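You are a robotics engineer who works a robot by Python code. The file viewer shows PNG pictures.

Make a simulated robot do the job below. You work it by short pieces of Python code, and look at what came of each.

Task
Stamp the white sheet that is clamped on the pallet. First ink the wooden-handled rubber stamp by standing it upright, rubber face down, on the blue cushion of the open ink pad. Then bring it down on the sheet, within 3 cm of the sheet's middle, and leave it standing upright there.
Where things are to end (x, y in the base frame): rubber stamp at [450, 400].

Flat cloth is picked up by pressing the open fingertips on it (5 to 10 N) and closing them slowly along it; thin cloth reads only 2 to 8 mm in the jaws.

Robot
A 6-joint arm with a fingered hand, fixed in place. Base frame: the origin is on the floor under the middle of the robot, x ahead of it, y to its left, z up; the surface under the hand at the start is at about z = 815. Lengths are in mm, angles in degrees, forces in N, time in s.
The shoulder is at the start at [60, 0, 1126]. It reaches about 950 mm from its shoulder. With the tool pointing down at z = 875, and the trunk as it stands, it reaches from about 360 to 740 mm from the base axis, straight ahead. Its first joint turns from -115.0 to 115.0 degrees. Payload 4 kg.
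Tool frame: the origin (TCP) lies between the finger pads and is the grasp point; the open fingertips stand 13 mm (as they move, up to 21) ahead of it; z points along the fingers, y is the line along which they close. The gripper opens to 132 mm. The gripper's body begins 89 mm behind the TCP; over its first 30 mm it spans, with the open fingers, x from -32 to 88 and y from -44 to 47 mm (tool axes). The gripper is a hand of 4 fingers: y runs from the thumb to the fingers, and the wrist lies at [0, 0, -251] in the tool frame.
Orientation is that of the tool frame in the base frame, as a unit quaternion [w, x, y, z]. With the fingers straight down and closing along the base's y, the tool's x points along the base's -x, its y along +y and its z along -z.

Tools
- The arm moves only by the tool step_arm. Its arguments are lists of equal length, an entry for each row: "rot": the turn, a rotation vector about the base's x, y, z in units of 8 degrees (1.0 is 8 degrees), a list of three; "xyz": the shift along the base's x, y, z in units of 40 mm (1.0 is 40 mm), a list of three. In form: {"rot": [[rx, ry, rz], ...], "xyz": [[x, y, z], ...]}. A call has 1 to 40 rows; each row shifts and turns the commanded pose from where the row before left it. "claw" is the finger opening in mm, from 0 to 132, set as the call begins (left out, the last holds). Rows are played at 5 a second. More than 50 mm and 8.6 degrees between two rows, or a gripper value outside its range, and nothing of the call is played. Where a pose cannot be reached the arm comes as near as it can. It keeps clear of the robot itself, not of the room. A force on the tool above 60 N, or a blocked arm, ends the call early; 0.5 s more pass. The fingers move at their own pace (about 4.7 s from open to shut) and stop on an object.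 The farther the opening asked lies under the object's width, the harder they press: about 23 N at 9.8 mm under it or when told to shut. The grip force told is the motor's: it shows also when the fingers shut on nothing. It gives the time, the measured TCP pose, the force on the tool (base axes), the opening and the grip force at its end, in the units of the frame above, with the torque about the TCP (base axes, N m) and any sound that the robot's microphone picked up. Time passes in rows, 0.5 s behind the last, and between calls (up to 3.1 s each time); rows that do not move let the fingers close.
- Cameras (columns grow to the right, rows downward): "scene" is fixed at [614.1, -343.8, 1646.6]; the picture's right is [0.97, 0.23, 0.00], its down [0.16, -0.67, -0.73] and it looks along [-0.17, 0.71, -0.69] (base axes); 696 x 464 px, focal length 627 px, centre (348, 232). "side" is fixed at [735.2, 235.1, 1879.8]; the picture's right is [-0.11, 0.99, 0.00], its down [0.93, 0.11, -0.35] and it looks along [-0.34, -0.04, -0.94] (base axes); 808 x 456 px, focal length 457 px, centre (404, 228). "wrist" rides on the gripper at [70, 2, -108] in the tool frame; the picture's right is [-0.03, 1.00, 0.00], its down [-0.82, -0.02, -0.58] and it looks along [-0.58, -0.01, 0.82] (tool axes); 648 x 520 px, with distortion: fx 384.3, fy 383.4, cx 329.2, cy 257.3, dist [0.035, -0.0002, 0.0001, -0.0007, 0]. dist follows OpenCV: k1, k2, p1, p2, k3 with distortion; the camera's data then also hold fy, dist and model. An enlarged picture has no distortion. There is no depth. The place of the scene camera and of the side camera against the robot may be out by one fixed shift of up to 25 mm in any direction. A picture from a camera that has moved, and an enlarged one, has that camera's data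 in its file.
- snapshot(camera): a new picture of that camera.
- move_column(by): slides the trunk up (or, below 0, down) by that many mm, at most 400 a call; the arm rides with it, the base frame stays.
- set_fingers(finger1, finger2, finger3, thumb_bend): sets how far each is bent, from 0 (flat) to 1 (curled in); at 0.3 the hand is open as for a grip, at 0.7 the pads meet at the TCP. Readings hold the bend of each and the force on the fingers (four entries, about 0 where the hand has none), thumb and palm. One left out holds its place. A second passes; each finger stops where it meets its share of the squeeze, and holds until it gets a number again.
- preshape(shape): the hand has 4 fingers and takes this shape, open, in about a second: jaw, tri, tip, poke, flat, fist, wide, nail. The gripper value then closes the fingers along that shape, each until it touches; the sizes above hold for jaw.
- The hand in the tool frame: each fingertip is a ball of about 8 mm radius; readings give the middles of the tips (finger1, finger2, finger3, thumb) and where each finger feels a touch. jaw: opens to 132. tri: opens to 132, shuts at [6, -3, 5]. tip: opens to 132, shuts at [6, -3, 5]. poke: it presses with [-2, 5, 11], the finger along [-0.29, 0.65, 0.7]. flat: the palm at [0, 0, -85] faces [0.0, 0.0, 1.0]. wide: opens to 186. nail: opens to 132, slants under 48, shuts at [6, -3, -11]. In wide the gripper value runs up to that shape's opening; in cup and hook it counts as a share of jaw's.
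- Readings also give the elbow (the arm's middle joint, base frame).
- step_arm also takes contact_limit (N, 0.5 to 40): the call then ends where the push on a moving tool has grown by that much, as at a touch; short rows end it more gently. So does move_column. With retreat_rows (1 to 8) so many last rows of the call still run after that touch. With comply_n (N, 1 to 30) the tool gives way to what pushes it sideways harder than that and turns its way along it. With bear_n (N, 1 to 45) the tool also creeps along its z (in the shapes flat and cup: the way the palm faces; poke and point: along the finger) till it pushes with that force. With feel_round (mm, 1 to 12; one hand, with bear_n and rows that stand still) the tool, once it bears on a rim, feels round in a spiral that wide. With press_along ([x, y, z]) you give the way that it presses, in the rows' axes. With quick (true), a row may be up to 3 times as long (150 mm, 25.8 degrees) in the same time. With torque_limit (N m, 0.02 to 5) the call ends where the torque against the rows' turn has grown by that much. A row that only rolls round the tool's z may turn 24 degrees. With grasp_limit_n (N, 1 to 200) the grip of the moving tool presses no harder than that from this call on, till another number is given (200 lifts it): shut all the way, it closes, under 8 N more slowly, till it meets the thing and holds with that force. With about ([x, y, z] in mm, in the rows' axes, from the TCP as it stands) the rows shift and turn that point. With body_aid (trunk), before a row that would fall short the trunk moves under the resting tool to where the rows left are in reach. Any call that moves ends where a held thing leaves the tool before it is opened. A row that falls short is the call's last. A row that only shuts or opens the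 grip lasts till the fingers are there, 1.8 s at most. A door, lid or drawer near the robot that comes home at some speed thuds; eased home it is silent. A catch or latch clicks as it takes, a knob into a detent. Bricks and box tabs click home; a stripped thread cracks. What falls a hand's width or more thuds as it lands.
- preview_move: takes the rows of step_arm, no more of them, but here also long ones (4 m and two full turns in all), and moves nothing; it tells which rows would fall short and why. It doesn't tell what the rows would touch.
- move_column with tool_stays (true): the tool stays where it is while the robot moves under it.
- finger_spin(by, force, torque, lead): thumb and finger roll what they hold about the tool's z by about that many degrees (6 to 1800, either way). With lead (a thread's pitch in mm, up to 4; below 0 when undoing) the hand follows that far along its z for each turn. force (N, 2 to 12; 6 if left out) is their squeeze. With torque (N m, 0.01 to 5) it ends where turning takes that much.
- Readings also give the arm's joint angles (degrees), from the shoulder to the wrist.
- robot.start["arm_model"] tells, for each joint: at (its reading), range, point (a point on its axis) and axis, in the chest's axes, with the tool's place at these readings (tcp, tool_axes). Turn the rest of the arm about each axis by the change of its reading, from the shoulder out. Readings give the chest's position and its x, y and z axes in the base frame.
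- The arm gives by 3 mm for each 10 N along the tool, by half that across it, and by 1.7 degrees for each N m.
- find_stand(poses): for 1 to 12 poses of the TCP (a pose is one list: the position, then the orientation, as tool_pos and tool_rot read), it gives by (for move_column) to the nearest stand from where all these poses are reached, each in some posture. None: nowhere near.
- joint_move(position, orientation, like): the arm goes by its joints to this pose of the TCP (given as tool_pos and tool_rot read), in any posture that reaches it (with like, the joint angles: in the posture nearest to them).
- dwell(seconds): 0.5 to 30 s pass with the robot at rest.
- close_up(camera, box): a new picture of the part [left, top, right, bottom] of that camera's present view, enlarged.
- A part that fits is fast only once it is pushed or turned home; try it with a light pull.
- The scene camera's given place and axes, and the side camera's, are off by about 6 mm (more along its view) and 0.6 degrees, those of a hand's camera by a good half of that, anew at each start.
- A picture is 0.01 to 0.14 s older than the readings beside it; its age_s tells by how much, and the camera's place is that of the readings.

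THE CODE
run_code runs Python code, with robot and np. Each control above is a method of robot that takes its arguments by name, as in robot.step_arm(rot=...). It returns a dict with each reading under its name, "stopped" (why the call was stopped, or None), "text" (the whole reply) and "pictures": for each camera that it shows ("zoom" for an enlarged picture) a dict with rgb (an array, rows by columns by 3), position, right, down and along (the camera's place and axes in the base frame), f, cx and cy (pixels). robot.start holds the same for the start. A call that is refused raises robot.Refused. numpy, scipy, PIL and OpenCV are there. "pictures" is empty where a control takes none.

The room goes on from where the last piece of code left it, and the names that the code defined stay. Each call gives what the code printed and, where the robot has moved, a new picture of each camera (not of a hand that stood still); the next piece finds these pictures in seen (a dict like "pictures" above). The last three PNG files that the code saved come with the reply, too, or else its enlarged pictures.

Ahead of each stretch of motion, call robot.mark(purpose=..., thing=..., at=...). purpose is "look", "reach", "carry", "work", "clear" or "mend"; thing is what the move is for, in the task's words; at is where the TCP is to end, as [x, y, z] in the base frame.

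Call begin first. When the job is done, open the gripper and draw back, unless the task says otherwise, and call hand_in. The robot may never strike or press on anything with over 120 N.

Request:
begin()

```text
The code runs in /workdir/runs/start0.
t: 0.0
tool_pos: [333.5, 348.5, 1283.9]
tool_rot: [-0.001, 0.0, 1.0, 0.0]
force: [0.3, 0.9, -0.1]
wrist_torque: [0.01, 0.01, 0.0]
grip_width: 131.9
finger_force: 0.1
shape: jaw
bend: [0.3, 0.3, 0.3, 0.3]
finger forces: [0.0, 0.0, 0.0, 0.1, 0.0, 0.0]
fingertips: [[18.1, 74.3, 5.2], [-18.3, 73.5, 4.9], [-17.8, -73.5, 5.2], [17.8, -73.7, 4.7]]
joint angles: [-51.8, 16.2, 0.0, 72.1, 0.0, 91.7, -38.2]
elbow: [149.1, 114.5, 1486.6]
trunk travel left (down, up): [-833.0, 157.0]
chest position: [1.3, 0.5, 1125.3]
chest axes: [[1.0, -0.0002, 0.0], [0.0002, 1.0, 0.0], [0.0, 0.0, 1.0]]
at 0 s; pictures: scene, wrist, side
```

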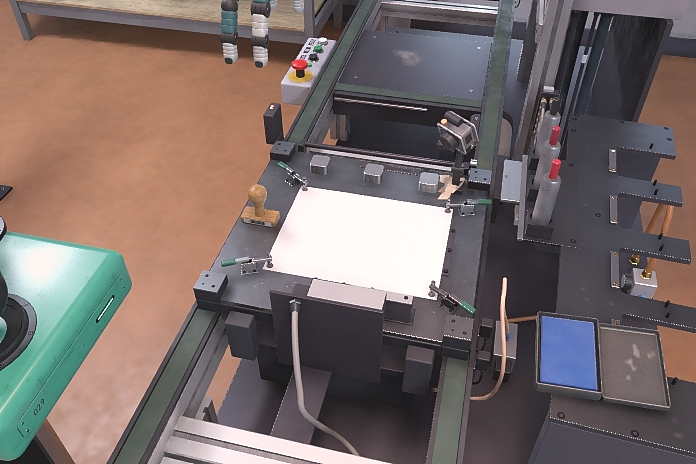

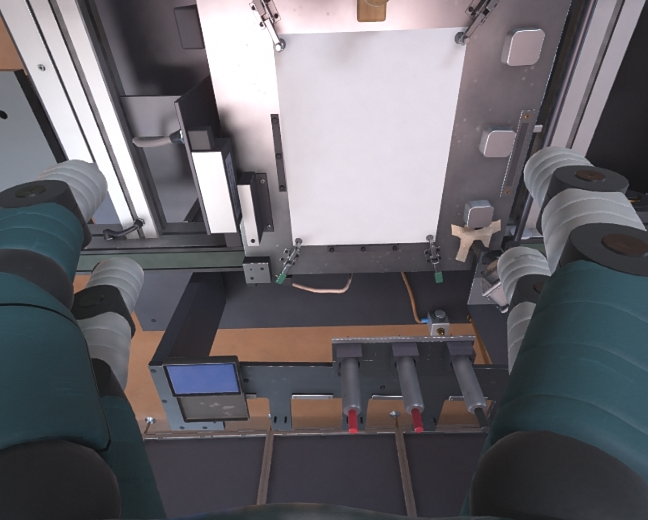

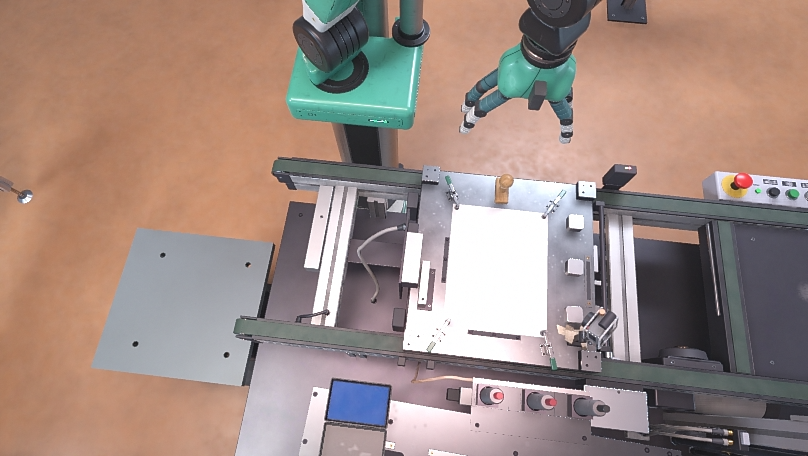

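```python
from PIL import Image
import json
print({k:v for k,v in robot.start.items() if k not in('pictures',)})
P0=robot.start['pictures']
for k,p in P0.items(): print(k,{a:b for a,b in p.items() if a!='rgb'})
Z={}
def zoom(name,cam,box):
    r=robot.close_up(camera=cam,box=box)
    p=r['pictures']['zoom']; Z[name]=p
    Image.fromarray(p['rgb']).save(name+'.png')
    print(name,p['rgb'].shape,{a:b for a,b in p.items() if a!='rgb'})
    return p
zoom('sc_stamp','scene',[220,165,310,245])
zoom('si_stamp','side',[465,155,545,225])
zoom('wr_stamp','wrist',[310,0,430,80])
```

```text
{'stopped': None, 'text': 't: 0.0\ntool_pos: [333.5, 348.5, 1283.9]\ntool_rot: [-0.001, 0.0, 1.0, 0.0]\nforce: [0.3, 0.9, -0.1]\nwrist_torque: [0.01, 0.01, 0.0]\ngrip_width: 131.9\nfinger_force: 0.1\nshape: jaw\nbend: [0.3, 0.3, 0.3, 0.3]\nfinger forces: [0.0, 0.0, 0.0, 0.1, 0.0, 0.0]\nfingertips: [[18.1, 74.3, 5.2], [-18.3, 73.5, 4.9], [-17.8, -73.5, 5.2], [17.8, -73.7, 4.7]]\njoint angles: [-51.8, 16.2, 0.0, 72.1, 0.0, 91.7, -38.2]\nelbow: [149.1, 114.5, 1486.6]\ntrunk travel left (down, up): [-833.0, 157.0]\nchest position: [1.3, 0.5, 1125.3]\nchest axes: [[1.0, -0.0002, 0.0], [0.0002, 1.0, 0.0], [0.0, 0.0, 1.0]]', 't': 0.0, 'tool_pos': [333.5, 348.5, 1283.9], 'tool_rot': [-0.001, 0.0, 1.0, 0.0], 'force': [0.3, 0.9, -0.1], 'wrist_torque': [0.01, 0.01, 0.0], 'grip_width': 131.9, 'finger_force': 0.1, 'shape': 'jaw', 'bend': [0.3, 0.3, 0.3, 0.3], 'finger forces': [0.0, 0.0, 0.0, 0.1, 0.0, 0.0], 'fingertips': [[18.1, 74.3, 5.2], [-18.3, 73.5, 4.9], [-17.8, -73.5, 5.2], [17.8, -73.7, 4.7]], 'joint angles': [-51.8, 16.2, 0.0, 72.1, 0.0, 91.7, -38.2], 'elbow': [149.1, 114.5, 1486.6], 'trunk travel left (down, up)': [-833.0, 157.0], 'chest position': [1.3, 0.5, 1125.3], 'chest axes': [[1.0, -0.0002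, 0.0], [0.0002, 1.0, 0.0], [0.0, 0.0, 1.0]], 'arm_model': {'at': [-51.81, 16.25, 0.0, 72.05, -0.01, 91.7, -38.18], 'range': [[-112.0, 112.0], [-18.0, 155.0], [0.0, 0.0], [2.0, 147.0], [-164.0, 164.0], [-115.0, 115.0], [-172.0, 172.0]], 'point': [[60.0, 0.0, -100.0], [60.0, 0.0, 0.0], [80.2, 25.7, 112.3], [149.6, 113.9, 363.8], [208.2, 188.5, 403.9], [334.4, 348.8, 410.0], [334.4, 348.8, 340.0]], 'axis': [[0.0, 0.0, -1.0], [-0.786, 0.6183, 0.0], [0.0, 0.0, 0.0], [-0.786, 0.6183, 0.0], [0.618, 0.7856, 0.0296], [-0.786, 0.6183, -0.0001], [0.0001, 0.0, -1.0]], 'slides': [False, False, False, False, False, False, False], 'tcp': [334.4, 348.8, 158.6], 'tool_axes': [[-1.0, 0.0002, -0.0001], [0.0002, 1.0, 0.0], [0.0001, 0.0, -1.0]]}}
scene {'position': array([ 614.1, -343.8, 1646.6]), 'right': array([0.9723, 0.2339, 0.    ]), 'down': array([ 0.1608, -0.6686, -0.726 ]), 'along': array([-0.1698,  0.7059, -0.6877]), 'f': 627.1, 'cx': 348.0, 'cy': 232.0, 'age_s': 0.107}
wrist {'position': array([ 262.8,  351.6, 1390.6]), 'right': array([ 2.600e-02,  9.997e-01, -1.000e-04]), 'down': array([ 0.8165, -0.0212,  0.577 ]), 'along': array([ 0.5768, -0.0152, -0.8168]), 'f': 384.3, 'cx': 329.2, 'cy': 257.3, 'fy': 383.4, 'dist': array([ 0.035 , -0.0002,  0.0001, -0.0007,  0.    ]), 'model': 'radial', 'age_s': 0.118}
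side {'position': array([ 735.2,  235.1, 1879.8]), 'right': array([-0.1134,  0.9935,  0.    ]), 'down': array([ 0.9325,  0.1064, -0.3452]), 'along': array([-0.343 , -0.0391, -0.9385]), 'f': 457.3, 'cx': 404.0, 'cy': 228.0, 'age_s': 0.101}
sc_stamp (464, 696, 3) {'position': array([ 614.1, -343.8, 1646.6]), 'right': array([0.9723, 0.2339, 0.    ]), 'down': array([ 0.1608, -0.6686, -0.726 ]), 'along': array([-0.1698,  0.7059, -0.6877]), 'f': 3637.4, 'cx': 829.4, 'cy': 388.6, 'age_s': 0.107}
si_stamp (456, 808, 3) {'position': array([ 735.2,  235.1, 1879.8]), 'right': array([-0.1134,  0.9935,  0.    ]), 'down': array([ 0.9325,  0.1064, -0.3452]), 'along': array([-0.343 , -0.0391, -0.9385]), 'f': 2979.1, 'cx': -253.9, 'cy': 475.5, 'age_s': 0.101}
wr_stamp (520, 648, 3) {'position': array([ 262.8,  351.6, 1390.6]), 'right': array([ 2.600e-02,  9.997e-01, -1.000e-04]), 'down': array([ 0.8165, -0.0212,  0.577 ]), 'along': array([ 0.5768, -0.0152, -0.8168]), 'f': 2093.3, 'cx': 103.6, 'cy': 1417.6, 'age_s': 0.118}
at 0 s; pictures: sc_stamp.png, si_stamp.png, wr_stamp.png
```

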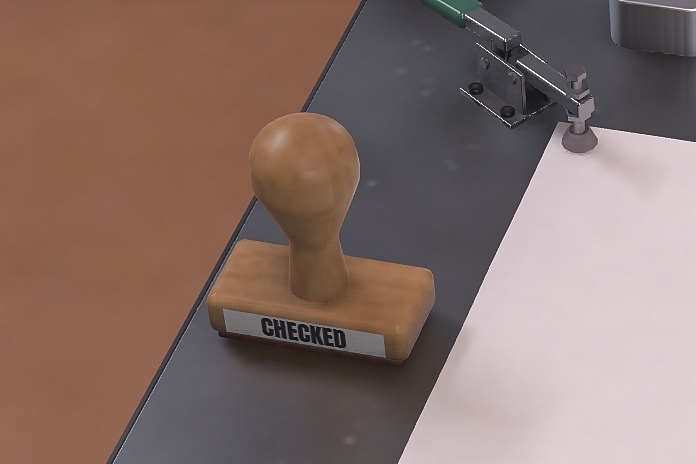

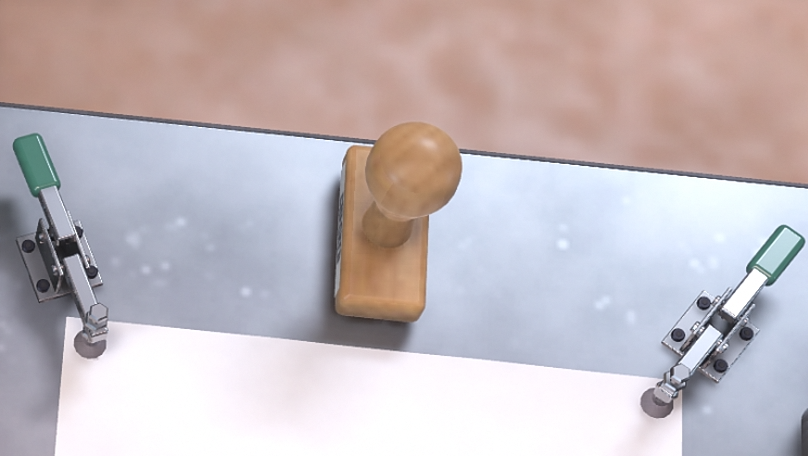

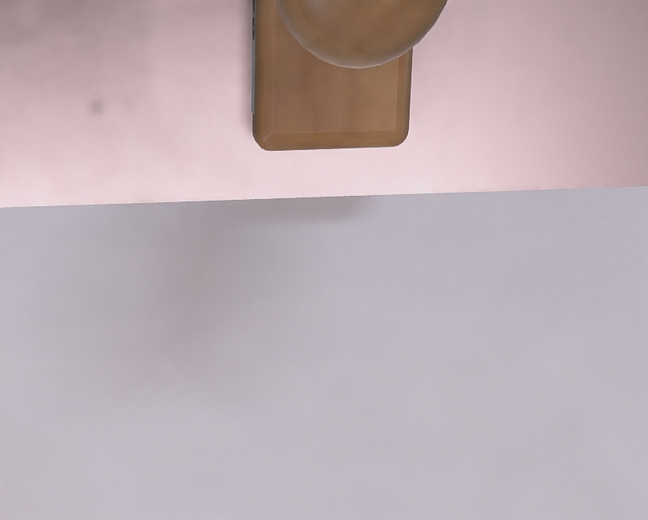

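```python
zoom('sc_pad','scene',[510,290,690,420])
zoom('si_pad','side',[290,360,440,456])
zoom('wr_pad','wrist',[140,335,270,440])
```

```text
sc_pad (464, 696, 3) {'position': array([ 614.1, -343.8, 1646.6]), 'right': array([0.9723, 0.2339, 0.    ]), 'down': array([ 0.1608, -0.6686, -0.726 ]), 'along': array([-0.1698,  0.7059, -0.6877]), 'f': 2238.4, 'cx': -546.1, 'cy': -207.0, 'age_s': 0.107}
si_pad (456, 808, 3) {'position': array([ 735.2,  235.1, 1879.8]), 'right': array([-0.1134,  0.9935,  0.    ]), 'down': array([ 0.9325,  0.1064, -0.3452]), 'along': array([-0.343 , -0.0391, -0.9385]), 'f': 2172.2, 'cx': 589.2, 'cy': -627.0, 'age_s': 0.101}
wr_pad (520, 648, 3) {'position': array([ 262.8,  351.6, 1390.6]), 'right': array([ 2.600e-02,  9.997e-01, -1.000e-04]), 'down': array([ 0.8165, -0.0212,  0.577 ]), 'along': array([ 0.5768, -0.0152, -0.8168]), 'f': 1912.6, 'cx': 935.5, 'cy': -383.4, 'age_s': 0.118}
at 0 s; pictures: sc_pad.png, si_pad.png, wr_pad.png
```

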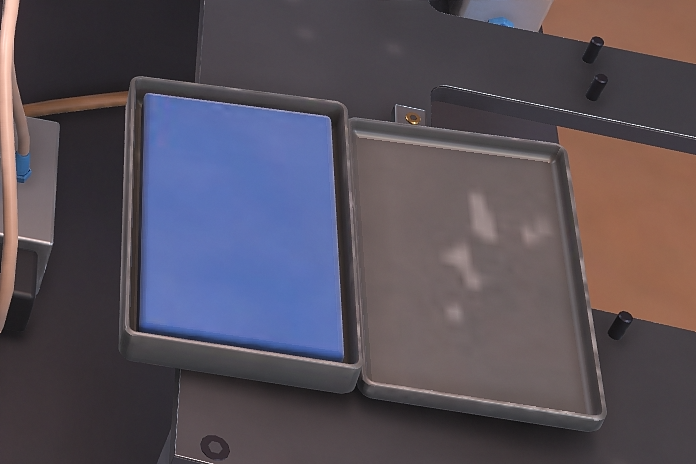

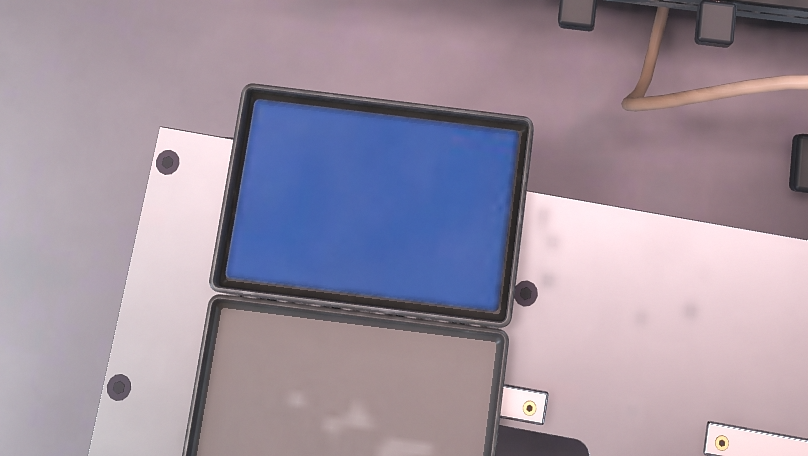

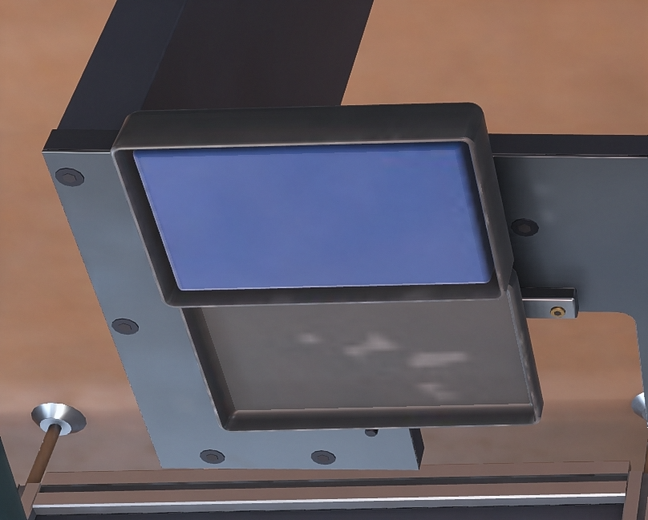

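```python
zoom('sc_sheet','scene',[235,160,485,320])
zoom('si_sheet','side',[400,180,620,360])
zoom('wr_sheet','wrist',[230,10,520,270])
```

```text
sc_sheet (464, 696, 3) {'position': array([ 614.1, -343.8, 1646.6]), 'right': array([0.9723, 0.2339, 0.    ]), 'down': array([ 0.1608, -0.6686, -0.726 ]), 'along': array([-0.1698,  0.7059, -0.6877]), 'f': 1745.9, 'cx': 314.6, 'cy': 209.7, 'age_s': 0.107}
si_sheet (456, 808, 3) {'position': array([ 735.2,  235.1, 1879.8]), 'right': array([-0.1134,  0.9935,  0.    ]), 'down': array([ 0.9325,  0.1064, -0.3452]), 'along': array([-0.343 , -0.0391, -0.9385]), 'f': 1158.5, 'cx': 135.5, 'cy': 121.6, 'age_s': 0.101}
wr_sheet (520, 648, 3) {'position': array([ 262.8,  351.6, 1390.6]), 'right': array([ 2.600e-02,  9.997e-01, -1.000e-04]), 'down': array([ 0.8165, -0.0212,  0.577 ]), 'along': array([ 0.5768, -0.0152, -0.8168]), 'f': 777.0, 'cx': 232.4, 'cy': 493.9, 'age_s': 0.118}
at 0 s; pictures: sc_sheet.png, si_sheet.png, wr_sheet.png
```

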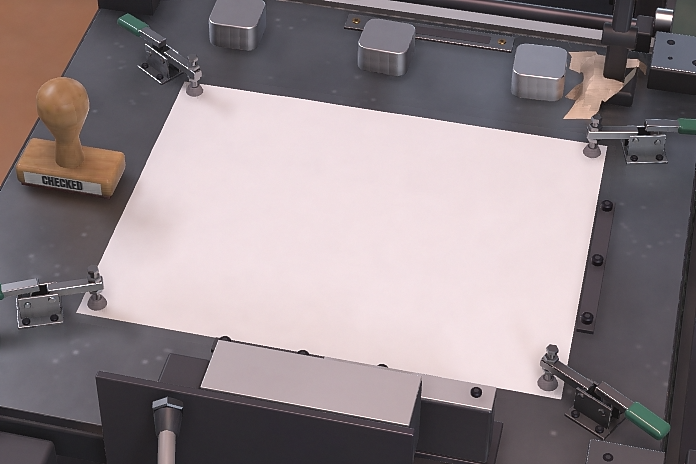

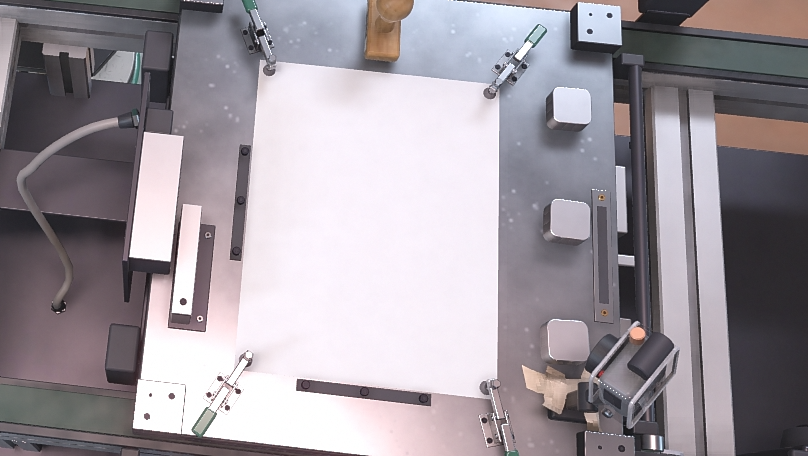

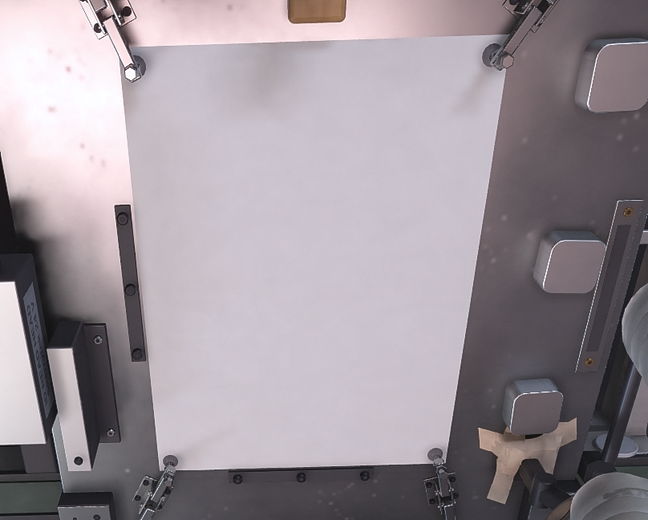

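```python
np.set_printoptions(precision=1,suppress=True)
def ray(p,uv):
    d=np.array(p['along'])+np.array(p['right'])*(uv[0]-p['cx'])/p['f']+np.array(p['down'])*(uv[1]-p['cy'])/p.get('fy',p['f'])
    return np.array(p['position'],float),d/np.linalg.norm(d)
def tri(obs):
    A=np.zeros((3,3));b=np.zeros(3);R=[]
    for n,uv in obs:
        o,d=ray(Z[n],uv);M=np.eye(3)-np.outer(d,d);A+=M;b+=M@o;R.append((o,M))
    x=np.linalg.solve(A,b)
    return x,np.array([np.linalg.norm(M@(x-o)) for o,M in R])
def onz(n,uv,z):
    o,d=ray(Z[n],uv);return o+d*(z-o[2])/d[2]
def proj(p,X):
    v=np.array(X,float)-p['position'];z=v@p['along']
    return np.array([p['cx']+p['f']*(v@p['right'])/z,p['cy']+p.get('fy',p['f'])*(v@p['down'])/z])
pts={
'A':[('sc_sheet',(77,312)),('si_sheet',(260,60)),('wr_sheet',(121,46))],
'B':[('sc_sheet',(186,81)),('si_sheet',(499,84)),('wr_sheet',(508,33))],
'C':[('sc_sheet',(606,146)),('si_sheet',(497,398)),('wr_sheet',(448,463))],
'D':[('sc_sheet',(564,399)),('si_sheet',(236,370)),('wr_sheet',(159,470))],
'a':[('sc_pad',(139,325)),('si_pad',(256,99)),('wr_pad',(133,151))],
'b':[('sc_pad',(146,94)),('si_pad',(519,131)),('wr_pad',(463,143))],
'c':[('sc_pad',(331,116)),('si_pad',(497,311)),('wr_pad',(490,281))],
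'd':[('sc_pad',(343,355)),('si_pad',(227,277)),('wr_pad',(179,290))],
'screw':[('sc_pad',(215,447)),('si_pad',(167.5,162)),('wr_pad',(69,177))],
'brass':[('sc_pad',(413,118)),('si_pad',(529,408)),('wr_pad',(558,312))],
'shelfc':[('sc_pad',(175,455)),('si_pad',(160,127)),('wr_pad',(43,152))],
'knob':[('sc_stamp',(305,165)),('si_stamp',(413.5,169))],
}
for k,o in pts.items():
    print(k,*tri(o), '| sc+si',tri(o[:2])[0], *(['sc+wr',tri([o[0],o[2]])[0],'si+wr',tri(o[1:])[0]] if len(o)>2 else []))
```

```text
A [310.9 296.3 909.8] [7.6 4.7 7.9] | sc+si [312.9 300.2 908. ] sc+wr [312.2 293.6 909.6] si+wr [307.2 295.5 911.5]
B [311.5 508.9 910.2] [ 9.4  7.8 12.6] | sc+si [314.1 515.5 910.7] sc+wr [313.5 502.1 913.2] si+wr [305.6 509.3 902.4]
C [590.5 513.3 903.9] [ 9.8  6.4 10.3] | sc+si [593.2 515.3 910.2] sc+wr [593.1 511.1 902.3] si+wr [586.1 512.4 900.1]
D [591.3 296.5 904.9] [10.5  6.7 11.5] | sc+si [594.8 301.1 907.6] sc+wr [593.4 292.8 904.5] si+wr [585.9 295.2 902.7]
a [ 726.3  103.9 1016.2] [9.9 4.2 9.3] | sc+si [ 729.3  106.8 1021.6] sc+wr [ 728.4  101.5 1016.1] si+wr [ 721.8  102.3 1012.5]
b [ 727.1  203.5 1015. ] [10.1  5.   9.4] | sc+si [ 729.8  206.1 1020.7] sc+wr [ 729.8  200.9 1014.4] si+wr [ 722.3  202.2 1011.5]
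c [ 789.2  203.  1019.9] [10.6  5.1 10.4] | sc+si [ 791.6  205.9 1026.6] sc+wr [ 791.7  200.3 1019.6] si+wr [ 784.9  201.5 1015. ]
d [ 788.7  103.8 1021. ] [10.2  4.7  9.8] | sc+si [ 791.3  107.  1026.6] sc+wr [ 790.9  101.  1021.1] si+wr [ 784.3  102.1 1016.7]
screw [ 752.6   72.4 1004.1] [10.1  4.5  9.2] | sc+si [ 755.4   75.4 1009.3] sc+wr [ 755.    69.9 1004. ] si+wr [ 747.9   70.9 1000.7]
brass [ 820.9  218.4 1009.3] [10.4  5.3 10.1] | sc+si [ 822.9  221.  1016. ] sc+wr [ 823.5  215.7 1009. ] si+wr [ 816.7  217.  1004.6]
shelfc [ 740.7   67.3 1003.6] [9.8 4.5 8.8] | sc+si [ 743.4   70.2 1008.3] sc+wr [ 743.    64.8 1003.4] si+wr [ 735.9   66.  1000.6]
knob [272.8 408.3 970.7] [4.6 4.6] | sc+si [272.8 408.3 970.7]
at 0 s; pictures: none, as the robot has not moved
```

```python
from scipy.spatial.transform import Rotation as Rot
def Rq(q): return Rot.from_quat([q[1],q[2],q[3],q[0]])
s=robot.start
tips0=Rq(s['tool_rot']).apply(s['fingertips'])+s['tool_pos']
print(tips0)
zoom('sc_tips','scene',[195,0,305,80])
zoom('si_tipsL','side',[440,80,520,150])
zoom('si_tipsR','side',[530,80,610,150])
for n in['sc_tips','si_tipsL','si_tipsR']:
    print(n,[proj(Z[n],t) for t in tips0])
```

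```text
[[ 315.4  422.8 1278.7]
 [ 351.8  422.  1279. ]
 [ 351.3  275.  1278.7]
 [ 315.7  274.8 1279.2]]
sc_tips (464, 696, 3) {'position': array([ 614.1, -343.8, 1646.6]), 'right': array([1. , 0.2, 0. ]), 'down': array([ 0.2, -0.7, -0.7]), 'along': array([-0.2,  0.7, -0.7]), 'f': 3637.4, 'cx': 916.4, 'cy': 1345.6, 'age_s': 0.107}
si_tipsL (456, 808, 3) {'position': array([ 735.2,  235.1, 1879.8]), 'right': array([-0.1,  1. ,  0. ]), 'down': array([ 0.9,  0.1, -0.3]), 'along': array([-0.3, -0. , -0.9]), 'f': 2979.1, 'cx': -91.1, 'cy': 964.1, 'age_s': 0.101}
si_tipsR (456, 808, 3) {'position': array([ 735.2,  235.1, 1879.8]), 'right': array([-0.1,  1. ,  0. ]), 'down': array([ 0.9,  0.1, -0.3]), 'along': array([-0.3, -0. , -0.9]), 'f': 2979.1, 'cx': -677.4, 'cy': 964.1, 'age_s': 0.101}
sc_tips [array([437.9,  81.9]), array([586.8,  98.5]), array([367.7, 410.2]), array([201.4, 387.7])]
si_tipsL [array([904.1, 266.8]), array([901.1, 400.2]), array([265.8, 336.6]), array([276.1, 206. ])]
si_tipsR [array([317.8, 266.8]), array([314.8, 400.2]), array([-320.5,  336.6]), array([-310.2,  206. ])]
at 0 s; pictures: sc_tips.png, si_tipsL.png, si_tipsR.png
```

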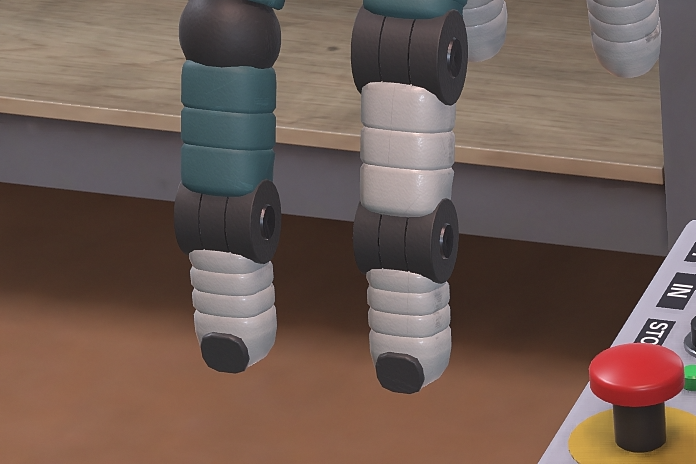

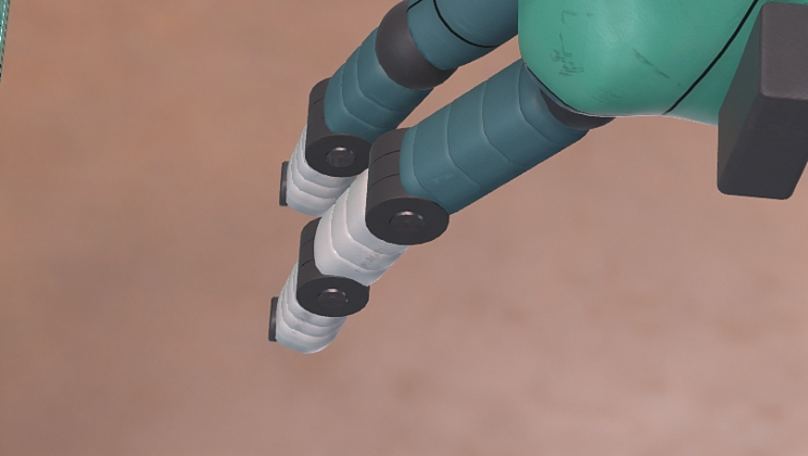

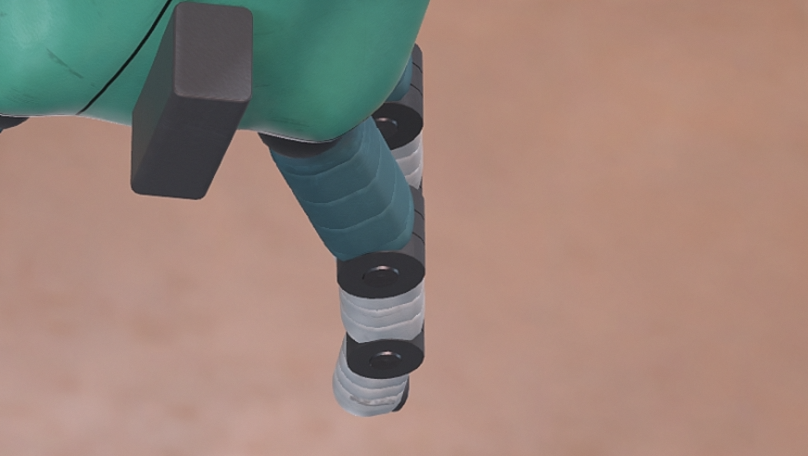

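```python
from scipy.optimize import least_squares
known=[('sc_tips',(476,30),tips0[0]),('sc_tips',(626,45),tips0[1]),('sc_tips',(410,352),tips0[2]),('sc_tips',(235,332),tips0[3]),
('si_tipsL',(306,323),tips0[2]),('si_tipsL',(313,187),tips0[3]),('si_tipsR',(364,386),tips0[1])]
pts.update({
'br1':[('sc_sheet',(356,22)),('si_sheet',(601.5,198)),('wr_sheet',(627,212))],
'br2':[('sc_sheet',(501,42)),('si_sheet',(604,313)),('wr_sheet',(589,362))],
})
Z0={k:dict(v) for k,v in Z.items()}
def corr(p,c):
    q=dict(p);R=Rot.from_rotvec(np.radians(c[3:6]))
    B=np.array([p['right'],p['down'],p['along']]).T
    q['position']=np.array(p['position'])+B@c[:3]
    B2=B@R.as_matrix()
    q['right'],q['down'],q['along']=B2.T
    return q
idx={'sc':0,'si':1,'wr':2}
def camc(n,x):
    i=idx[n[:2]];q=corr(Z0[n],x[6*i:6*i+6])
    if i<2:q['position']=q['position']+x[18:21]
    return q
def fit():
    names=list(pts)
    X0=np.array([tri(pts[k])[0] for k in names])
    def res(x):
        r=[]
        X=x[21:].reshape(-1,3)
        cs={n:camc(n,x) for n in Z0}
        for k,Xk in zip(names,X):
            for n,uv in pts[k]:
                c=cs[n];dist=np.linalg.norm(Xk-c['position'])
                r+=list((proj(c,Xk)-uv)*dist/c['f']/0.7)
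        for n,uv,Xk in known:
            c=cs[n];dist=np.linalg.norm(Xk-c['position'])
            r+=list((proj(c,Xk)-uv)*dist/c['f']/1.2)
        r+=list(x[0:6]/[4,4,6,.4,.4,.4])+list(x[6:12]/[4,4,6,.4,.4,.4])+list(x[12:18]/[2,2,3,.25,.25,.25])+list(x[18:21]/12)
        zs=[X[names.index(k)][2] for k in 'ABCD'];r+=list((zs-np.mean(zs))/0.5)
        return np.array(r)
    sol=least_squares(res,np.r_[np.zeros(21),X0.ravel()])
    print(sol.cost,np.round(sol.x[:21],2).tolist())
    XX=dict(zip(names,sol.x[21:].reshape(-1,3)))
    for k in names:print(k,XX[k])
    return sol.x[:21],XX
cal,XX=fit()
for n in Z0: Z[n]=camc(n,cal)
print(np.mean([XX[k] for k in 'ABCD'],0),np.mean([XX[k] for k in 'abcd'],0))
```

```text
21.42048755546742 [-0.58, 0.78, 3.32, -0.05, -0.28, 0.05, -0.63, -0.15, -1.08, -0.27, -0.45, 0.02, 1.96, 2.59, 0.16, -0.07, 0.06, 0.06, -5.37, -2.12, -9.71]
A [309.5 290.9 900.9]
B [309.4 504.4 901.2]
C [587.6 506.8 901. ]
D [589.5 291.2 901. ]
a [ 723.7   99.7 1014. ]
b [ 724.1  199.  1012.4]
c [ 785.6  198.8 1017.5]
d [ 785.3   99.9 1019. ]
screw [ 749.8   68.4 1002.2]
brass [ 816.8  214.2 1007.1]
shelfc [ 738.    63.3 1001.7]
knob [269.5 397.9 962.9]
br1 [406.1 593.6 901.8]
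br2 [506.7 593.7 902.5]
[449.  398.3 901. ] [ 754.7  149.4 1015.8]
at 0 s; pictures: none, as the robot has not moved
```

```python
k=XX['knob']
for n,r in(('sc_stamp',54.5),('si_stamp',48)): print('knob r',r*((k-Z[n]['position'])@Z[n]['along'])/Z[n]['f'])
print('block top corners')
for a,b in[((207,297),(346,146)),((238,238),(431,152)),((436,270),(426,305)),((408,333),(337,297))]:
    print(*tri([('sc_stamp',a),('si_stamp',b)]))
print('rubber',onz('sc_stamp',(219,336),901),onz('sc_stamp',(403,366),901))
print('wrist end',onz('wr_stamp',(254,150),918),onz('wr_stamp',(408,146),918))
print('rim')
for o in[[(124,331),(245,84),(112,148)],[(131,76),(533,118),(474,136)],[(348,104),(510,326),(505,297)],[(360,369),(210,290),(167,306)]]:
    print(*tri(list(zip(['sc_pad','si_pad','wr_pad'],o))))
print('cushion sc+si')
for kk in 'abcd': print(*tri(pts[kk][:2]))
print('plate')
for a,b in[((218,340),(145,132)),((422,374),(132,258)),((201,388),(145,132)),((218,340),(184,135)),((422,374),(171,261)),((97,374),(145,72))]:
    print(*tri([('sc_sheet',a),('si_sheet',b)]))
print('finger joints',tri([('sc_tips',(455,60)),('si_tipsL',(406,220))]),tri([('sc_tips',(447,240)),('si_tipsL',(332,296))]))
Z0['sc_full']=P0['scene'];Z0['si_full']=P0['side']
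for n in('sc_full','si_full'):Z[n]=camc(n,cal)
print('red tips',tri([('sc_full',(557,161)),('si_full',(499,396))]),'post cam',tri([('sc_full',(441,122)),('si_full',(602,312))]))
R0=Rot.from_matrix(np.diag([-1,1,-1.]))
def ori(az,tilt): return Rot.from_euler('z',az,degrees=True)*Rot.from_euler('y',-tilt,degrees=True)*R0
def q_(R): x,y,z,w=R.as_quat(); return [w,x,y,z]
for t in(0,10,15,20,25):
    print(t,ori(0,t).apply([0,0,1]),robot.find_stand(poses=[[270,399,963]+q_(ori(90,t)),[757,150,1080]+q_(ori(0,t)),[757,150,1120]+q_(ori(0,t)),[450,400,963]+q_(ori(0,t))])['text'])
```

```text
knob r 15.63567479710274
knob r 16.140801125942488
block top corners
[240.6 381.8 919.6] [0.6 0.6]
[238.2 412.3 916.4] [0.4 0.4]
[299.2 412.6 916.7] [1.1 1.1]
[301.1 381.3 919.8] [1.1 1.1]
rubber [240.  385.5 901. ] [297.5 385.8 901. ]
wrist end [299.9 382.4 918. ] [300.  412.3 918. ]
rim
[ 719.    95.1 1016.2] [0.4 0.3 0.4]
[ 718.6  203.7 1014.7] [0.1 0.2 0.3]
[ 790.2  203.7 1020.1] [0.7 0.8 0.6]
[ 790.2   95.  1020.9] [0.5 0.3 0.2]
cushion sc+si
[ 723.7   99.6 1014.4] [0.2 0.2]
[ 724.   198.8 1012.3] [0.3 0.3]
[ 785.6  198.9 1017.8] [0.1 0.1]
[ 785.5  100.2 1019. ] [0.2 0.2]
plate
[ 425.8  198.3 1005.5] [1.1 1.1]
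[ 527.1  200.1 1005.1] [2.1 2.1]
[414.6 196.8 969.5] [0.2 0.2]
[414.1 229.  970.5] [0.4 0.4]
[520.5 229.5 971.9] [0.1 0.1]
[362.5 190.9 972.5] [0. 0.]
finger joints (array([ 360.3,  290.7, 1333.6]), array([0.6, 0.6])) (array([ 359.8,  279. , 1302.2]), array([0.4, 0.4]))
red tips (array([ 717.2,  371. , 1128.1]), array([0., 0.])) post cam (array([ 548. ,  567.9, 1035.2]), array([2.4, 2.4]))
0 [ 0.  0. -1.] by: None
10 [ 0.2  0.  -1. ] by: None
15 [ 0.3  0.  -1. ] by: None
20 [ 0.3  0.  -0.9] by: 100.0
25 [ 0.4  0.  -0.9] by: 100.0
at 0 s; pictures: scene, wrist, side
```

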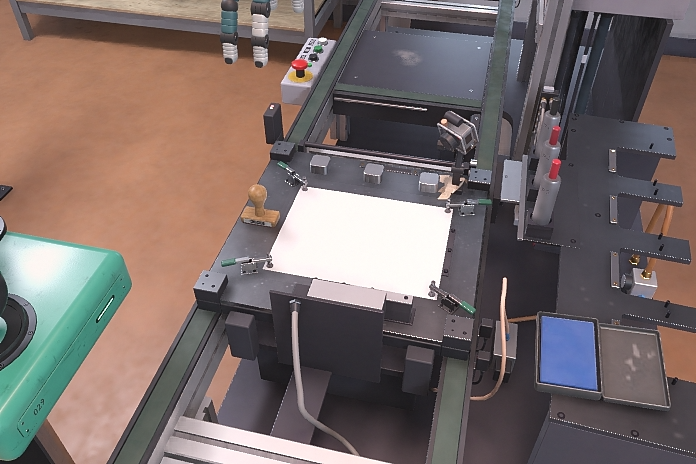

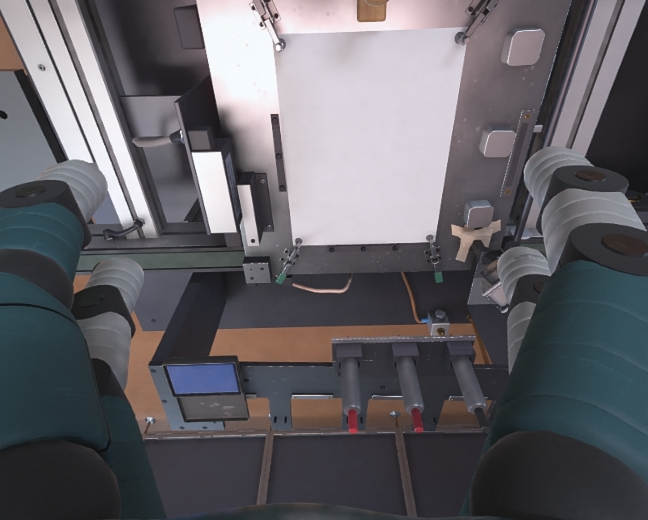

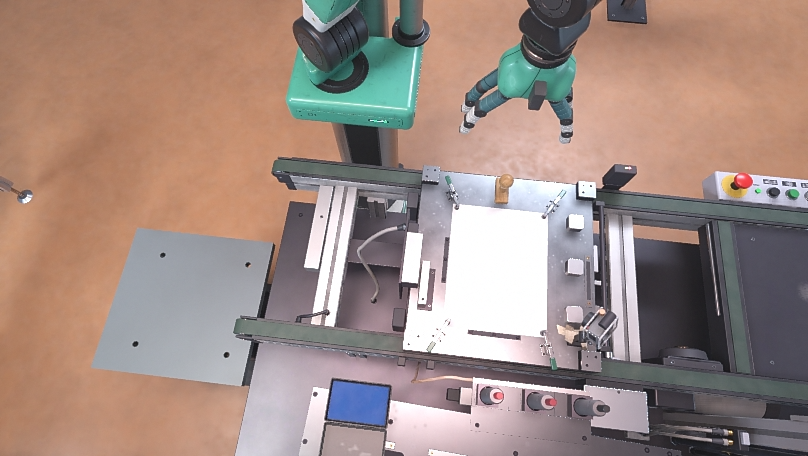

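```python
for t in(20,25,30):
    for nm,pp in [('pick90',[270,399,963]+q_(ori(90,t))),('pick75',[270,399,963]+q_(ori(75,t))),('pick60',[270,399,963]+q_(ori(60,t))),('pick0',[270,399,963]+q_(ori(0,t))),('pad',[757,150,1080]+q_(ori(0,t))),('padup',[757,150,1120]+q_(ori(0,t))),('sheet',[450,400,963]+q_(ori(0,t)))]:
        print(t,nm,robot.find_stand(poses=[pp])['text'])
def zoomc(name,cam,box):
    r=robot.close_up(camera=cam,box=box)
    p=r['pictures']['zoom']; Z0[name]=p; Z[name]=camc(name,cal)
    Image.fromarray(p['rgb']).save(name+'.png')
print('screw2',tri([('si_pad',(119,387)),('wr_pad',(124,326))]),'screw3',tri([('si_pad',(525,293)),('wr_pad',(524,228))]))
print('lid far',tri([('sc_pad',(605,420)),('wr_pad',(222,430))]),tri([('sc_pad',(566,145)),('wr_pad',(541,423))]))
zoomc('sc_pad2','scene',[515,345,631,422])
zoomc('wr_pad2','wrist',[148,340,256,426])
zoomc('si_pad2','side',[295,370,430,446])
```

```text
20 pick90 by: 0.0
20 pick75 by: 0.0
20 pick60 by: 0.0
20 pick0 by: 0.0
20 pad by: 100.0
20 padup by: 100.0
20 sheet by: 0.0
25 pick90 by: 0.0
25 pick75 by: 0.0
25 pick60 by: 0.0
25 pick0 by: 0.0
25 pad by: 100.0
25 padup by: 100.0
25 sheet by: 0.0
30 pick90 by: 0.0
30 pick75 by: 0.0
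30 pick60 by: 0.0
30 pick0 by: 0.0
30 pad by: 100.0
30 padup by: 100.0
30 sheet by: 0.0
screw2 (array([ 827.8,   64.6, 1002.1]), array([0.1, 0.1])) screw3 (array([ 779.3,  207.7, 1002. ]), array([0.1, 0.1]))
lid far (array([ 862.2,   94.8, 1019.5]), array([0.1, 0.1])) (array([ 862.8,  203.8, 1018.6]), array([0.2, 0.2]))
at 0 s; pictures: scene, wrist, side, sc_pad2.png, wr_pad2.png, si_pad2.png
```

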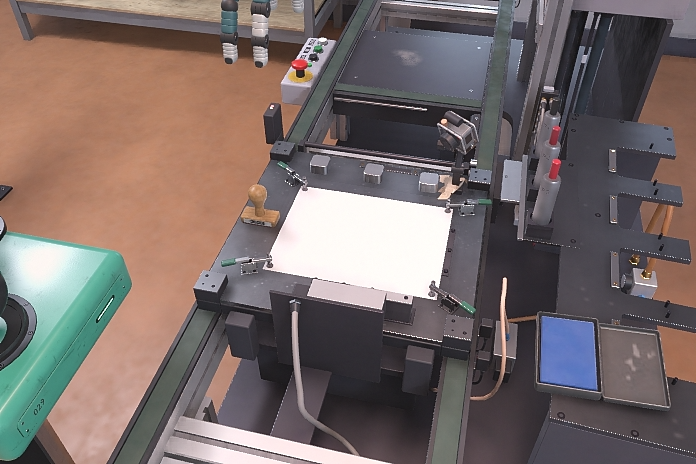

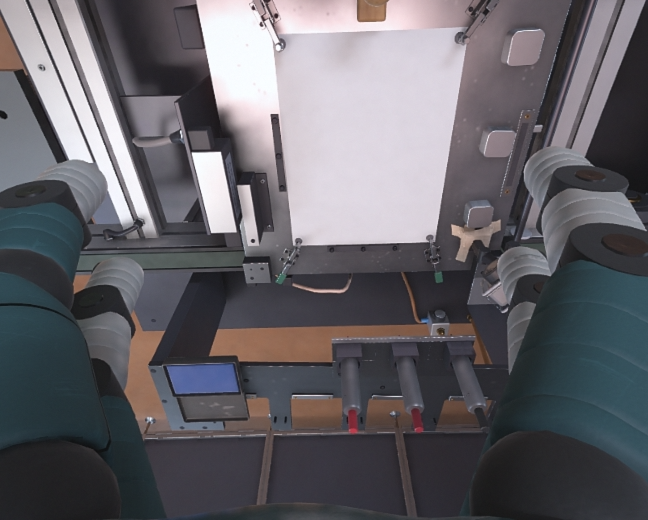

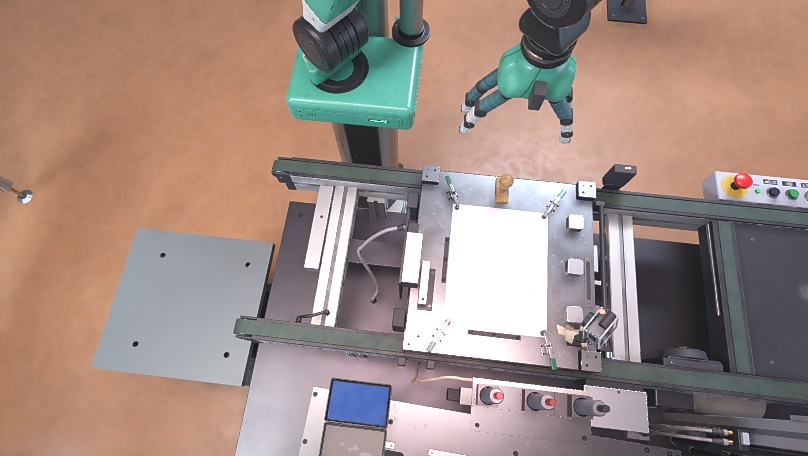

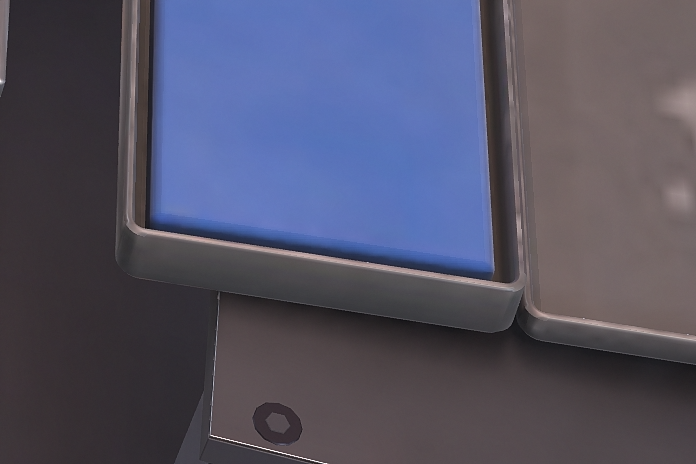

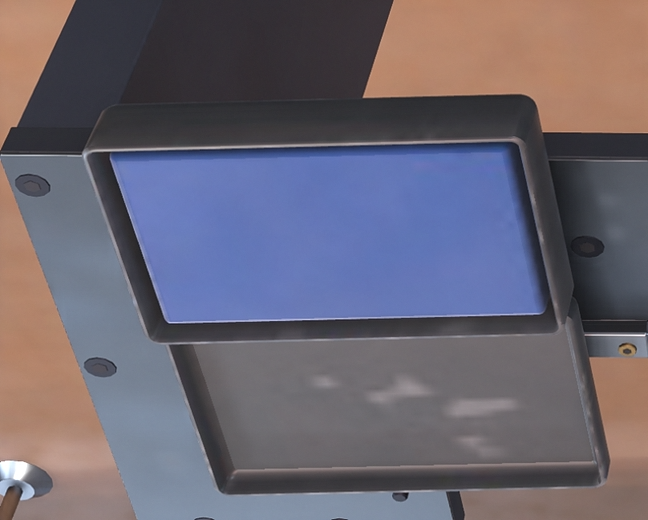

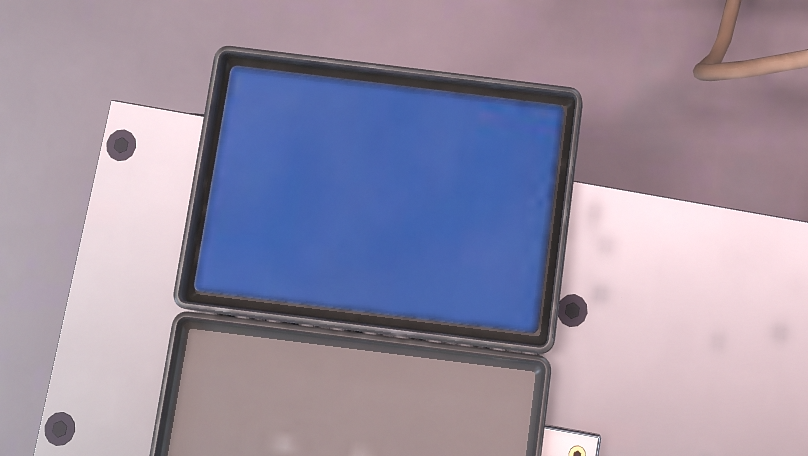

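```python
def rows(poses,p0,Ra):
    xyz=[];rot=[];p=np.array(p0,float);R=Ra
    for pn,Rn in poses:
        pn=np.array(pn,float)
        xyz.append(((pn-p)/40).tolist());rot.append((np.degrees((Rn*R.inv()).as_rotvec())/8).tolist());p,R=pn,Rn
    return dict(xyz=xyz,rot=rot)
for t in(20,25,30,35):
    ps=[([270,370,1040],ori(90,t)),([270,398,963],ori(90,t)),([270,398,1100],ori(90,t)),([757,150,1125],ori(0,t+4)),([757,150,1078],ori(0,t+4)),([757,150,1125],ori(0,t+4)),([450,400,1100],ori(0,t)),([450,400,963],ori(0,t))]
    print(t,robot.preview_move(**rows(ps,s['tool_pos'],Rq(s['tool_rot'])))['text'])
```

```text
20 every row is in reach
fingertips at the last pose, as now bent (base frame): [[436.0, 474.0, 952.0], [470.0, 474.0, 965.0], [469.0, 326.0, 965.0], [436.0, 326.0, 952.0]]
25 would fall short: row 2 (row 2: joint 6 at its end (1 is at the shoulder); short by 63.0 mm and 1.0 degrees; another posture of the arm reaches the last pose; with body_aid the robot looks for a place from which the rows are in reach)
fingertips at the last pose, as now bent (base frame): [[437.0, 474.0, 951.0], [469.0, 474.0, 966.0], [469.0, 326.0, 966.0], [437.0, 326.0, 951.0]]
30 would fall short: row 1, 2, 3 (row 1: joint 6 at its end (1 is at the shoulder); short by 16.0 mm and 6.0 degrees; another posture of the arm reaches the last pose; with body_aid the robot looks for a place from which the rows are in reach)
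fingertips at the last pose, as now bent (base frame): [[438.0, 474.0, 950.0], [469.0, 474.0, 968.0], [469.0, 326.0, 968.0], [438.0, 326.0, 950.0]]
35 would fall short: row 1, 2, 3, 4 (row 1: joint 6 at its end (1 is at the shoulder); short by 32.0 mm and 12.0 degrees; another posture of the arm reaches the last pose; with body_aid the robot looks for a place from which the rows are in reach)
fingertips at the last pose, as now bent (base frame): [[439.0, 474.0, 949.0], [469.0, 474.0, 970.0], [468.0, 326.0, 970.0], [439.0, 326.0, 949.0]]
at 0 s; pictures: scene, wrist, side
```

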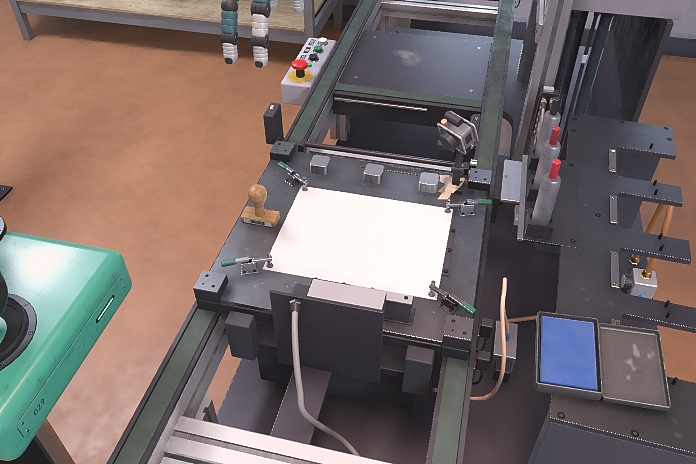

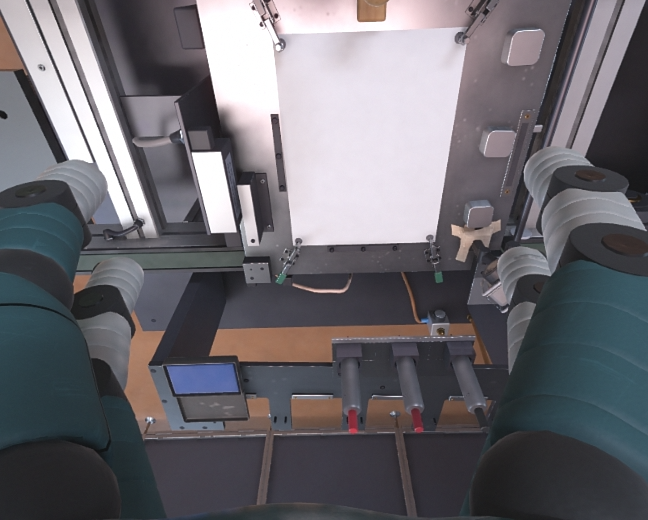

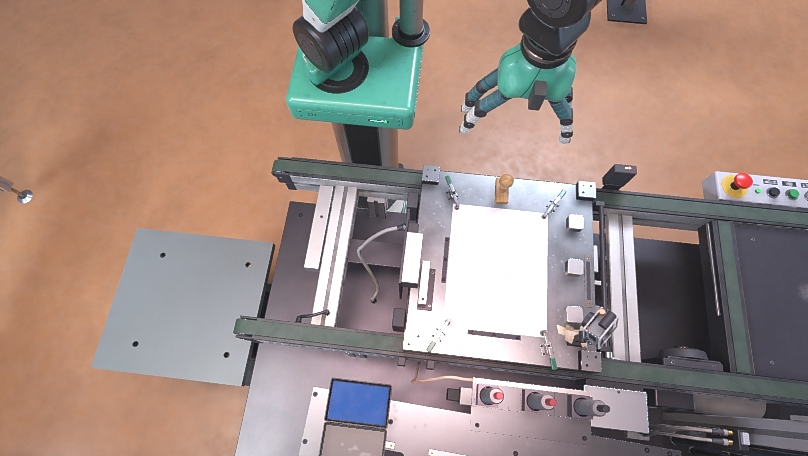

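```python
am=s['arm_model'];chest=np.array(s['tool_pos'])-am['tcp']
def fk(q):
    p=np.array(am['tcp']);R=Rot.from_matrix(np.array(am['tool_axes']).T)
    for i in range(6,-1,-1):
        a=np.array(am['axis'][i])
        if not a.any():continue
        r=Rot.from_rotvec(a/np.linalg.norm(a)*np.radians(q[i]-am['at'][i]));c=np.array(am['point'][i])
        p=c+r.apply(p-c);R=r*R
    return p+chest,R
def ik(p,R,q0):
    def f(q):
        pp,RR=fk(q);return np.r_[pp-p,300*(RR*R.inv()).as_rotvec(),1e-3*(q-q0)]
    so=least_squares(f,q0);return so.x,np.linalg.norm(so.fun[:6])
from scipy.spatial.transform import Slerp
def track(ps,q=None,p=None,R=None,n=6):
    q=np.array(am['at']) if q is None else q
    p,R=fk(q)
    for pn,Rn in ps:
        sl=Slerp([0,1],Rot.concatenate([R,Rn]))
        for u in np.linspace(0,1,n+1)[1:]:
            q,e=ik(p+(np.array(pn)-p)*u,sl(u),q)
        p,R=np.array(pn,float),Rn
        print('  ',np.round(pn),q,round(e,1))
for az,t,az2 in[(90,20,0),(90,18,0),(80,20,-10),(70,22,-20),(75,20,0),(0,20,0)]:
    print(az,t,az2)
    sl=Rot.from_euler('y',-4,degrees=True)
    track([([270,370,1040],ori(az,t)),([270,398,963],ori(az,t)),([270,398,1100],ori(az,t)),([757,150,1115],sl*ori(az2,t)),([757,150,1078],sl*ori(az2,t)),([450,400,1100],ori(az2,t)),([450,400,963],ori(az2,t))])
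```

```text
90 20 0
   [ 270  370 1040] [ -53.4   15.6   -0.   126.6   29.6   24.3 -152.3] 0.0
   [270 398 963] [ -56.    27.5   -0.   126.8   51.7   14.1 -173.2] 0.0
   [ 270  398 1100] [ -56.    12.6   -0.   116.8   19.3   35.4 -138.3] 0.0
   [ 757  150 1115] [-14.2  47.4  -0.   52.8  -6.9  56.6 -73.2] 0.0
   [ 757  150 1078] [-14.2  48.3  -0.   58.1  -7.4  50.5 -72.3] 0.0
   [ 450  400 1100] [-52.7  29.1  -0.   89.7 -20.6  50.7 -25.6] 0.0
   [450 400 963] [-52.7  39.8   0.   99.2 -30.6  32.3 -12.5] 0.0
90 18 0
   [ 270  370 1040] [ -54.2   16.     0.   125.2   24.3   26.1 -146.5] 0.0
   [270 398 963] [ -56.7   27.8    0.   125.3   40.3   15.2 -161.3] 0.0
   [ 270  398 1100] [ -56.7   13.2    0.   115.2   16.2   37.5 -135. ] 0.0
   [ 757  150 1115] [-14.   49.3   0.   48.4  -5.9  61.  -74.1] 0.0
   [ 757  150 1078] [-14.   49.8   0.   54.3  -6.4  54.6 -73.3] 0.0
   [ 450  400 1100] [-52.   29.6   0.   88.1 -17.9  52.3 -28.3] 0.0
   [450 400 963] [-52.   40.    0.   97.9 -26.1  33.6 -17.2] 0.0
80 20 -10
   [ 270  370 1040] [ -55.6   14.7   -0.   128.1   23.9   20.5 -135.6] 0.0
   [270 398 963] [ -58.    26.9   -0.   128.2   50.1    9.6 -160.4] 0.0
   [ 270  398 1100] [ -58.    11.7   -0.   118.1   13.8   32.3 -122.6] 0.0
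   [ 757  150 1115] [-15.5  48.6   0.   50.4 -11.   59.3 -60.6] 0.0
   [ 757  150 1078] [-15.5  49.4   0.   55.9 -11.9  53.2 -59.1] 0.0
   [ 450  400 1100] [-53.6  30.9   0.   86.4 -21.8  55.5 -15.1] 0.0
   [450 400 963] [-53.6  41.2   0.   96.1 -30.2  37.5  -3.1] 0.0
70 22 -20
   [ 270  370 1040] [ -57.6   13.7    0.   130.7   18.3   14.8 -119.2] 0.0
   [270 398 963] [ -60.    26.4    0.   130.7   71.8    3.9 -171.1] 0.0
   [ 270  398 1100] [ -60.    10.4    0.   120.7    8.1   27.5 -106.4] 0.0
   [ 757  150 1115] [-17.1  49.    0.   50.3 -16.4  60.  -47. ] 0.0
   [ 757  150 1078] [-17.1  49.8   0.   55.8 -17.6  54.  -44.8] 0.0
   [ 450  400 1100] [-55.   32.8   0.   83.6 -24.7  60.1  -3.2] 0.0
   [450 400 963] [-55.   42.8  -0.   93.2 -32.2  42.8   8.7] 0.0
75 20 0
   [ 270  370 1040] [ -56.7   14.4    0.   128.6   19.3   18.9 -125.6] 0.0
   [270 398 963] [ -59.1   26.7    0.   128.7   45.6    7.5 -150.3] 0.0
   [ 270  398 1100] [ -59.1   11.3    0.   118.6   10.4   31.2 -113.9] 0.0
   [ 757  150 1115] [-14.2  47.4   0.   52.8  -6.9  56.6 -73.2] 0.0
   [ 757  150 1078] [-14.2  48.3   0.   58.1  -7.4  50.5 -72.3] 0.0
   [ 450  400 1100] [-52.7  29.1   0.   89.7 -20.6  50.7 -25.6] 0.0
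   [450 400 963] [-52.7  39.8  -0.   99.2 -30.6  32.3 -12.5] 0.0
0 20 0
   [ 270  370 1040] [-71.4  19.8   0.  119.6 -31.5  38.4   5.9] 0.0
   [270 398 963] [-72.6  31.2   0.  118.5 -40.2  30.4  17.7] 0.0
   [ 270  398 1100] [-72.6  17.7   0.  108.9 -25.2  50.   -1.6] 0.0
   [ 757  150 1115] [-14.2  47.4   0.   52.8  -6.9  56.6 -73.2] 0.0
   [ 757  150 1078] [-14.2  48.3   0.   58.1  -7.4  50.5 -72.3] 0.0
   [ 450  400 1100] [-52.7  29.1   0.   89.7 -20.6  50.7 -25.6] 0.0
   [450 400 963] [-52.7  39.8  -0.   99.2 -30.6  32.3 -12.5] 0.0
at 0 s; pictures: none, as the robot has not moved
```

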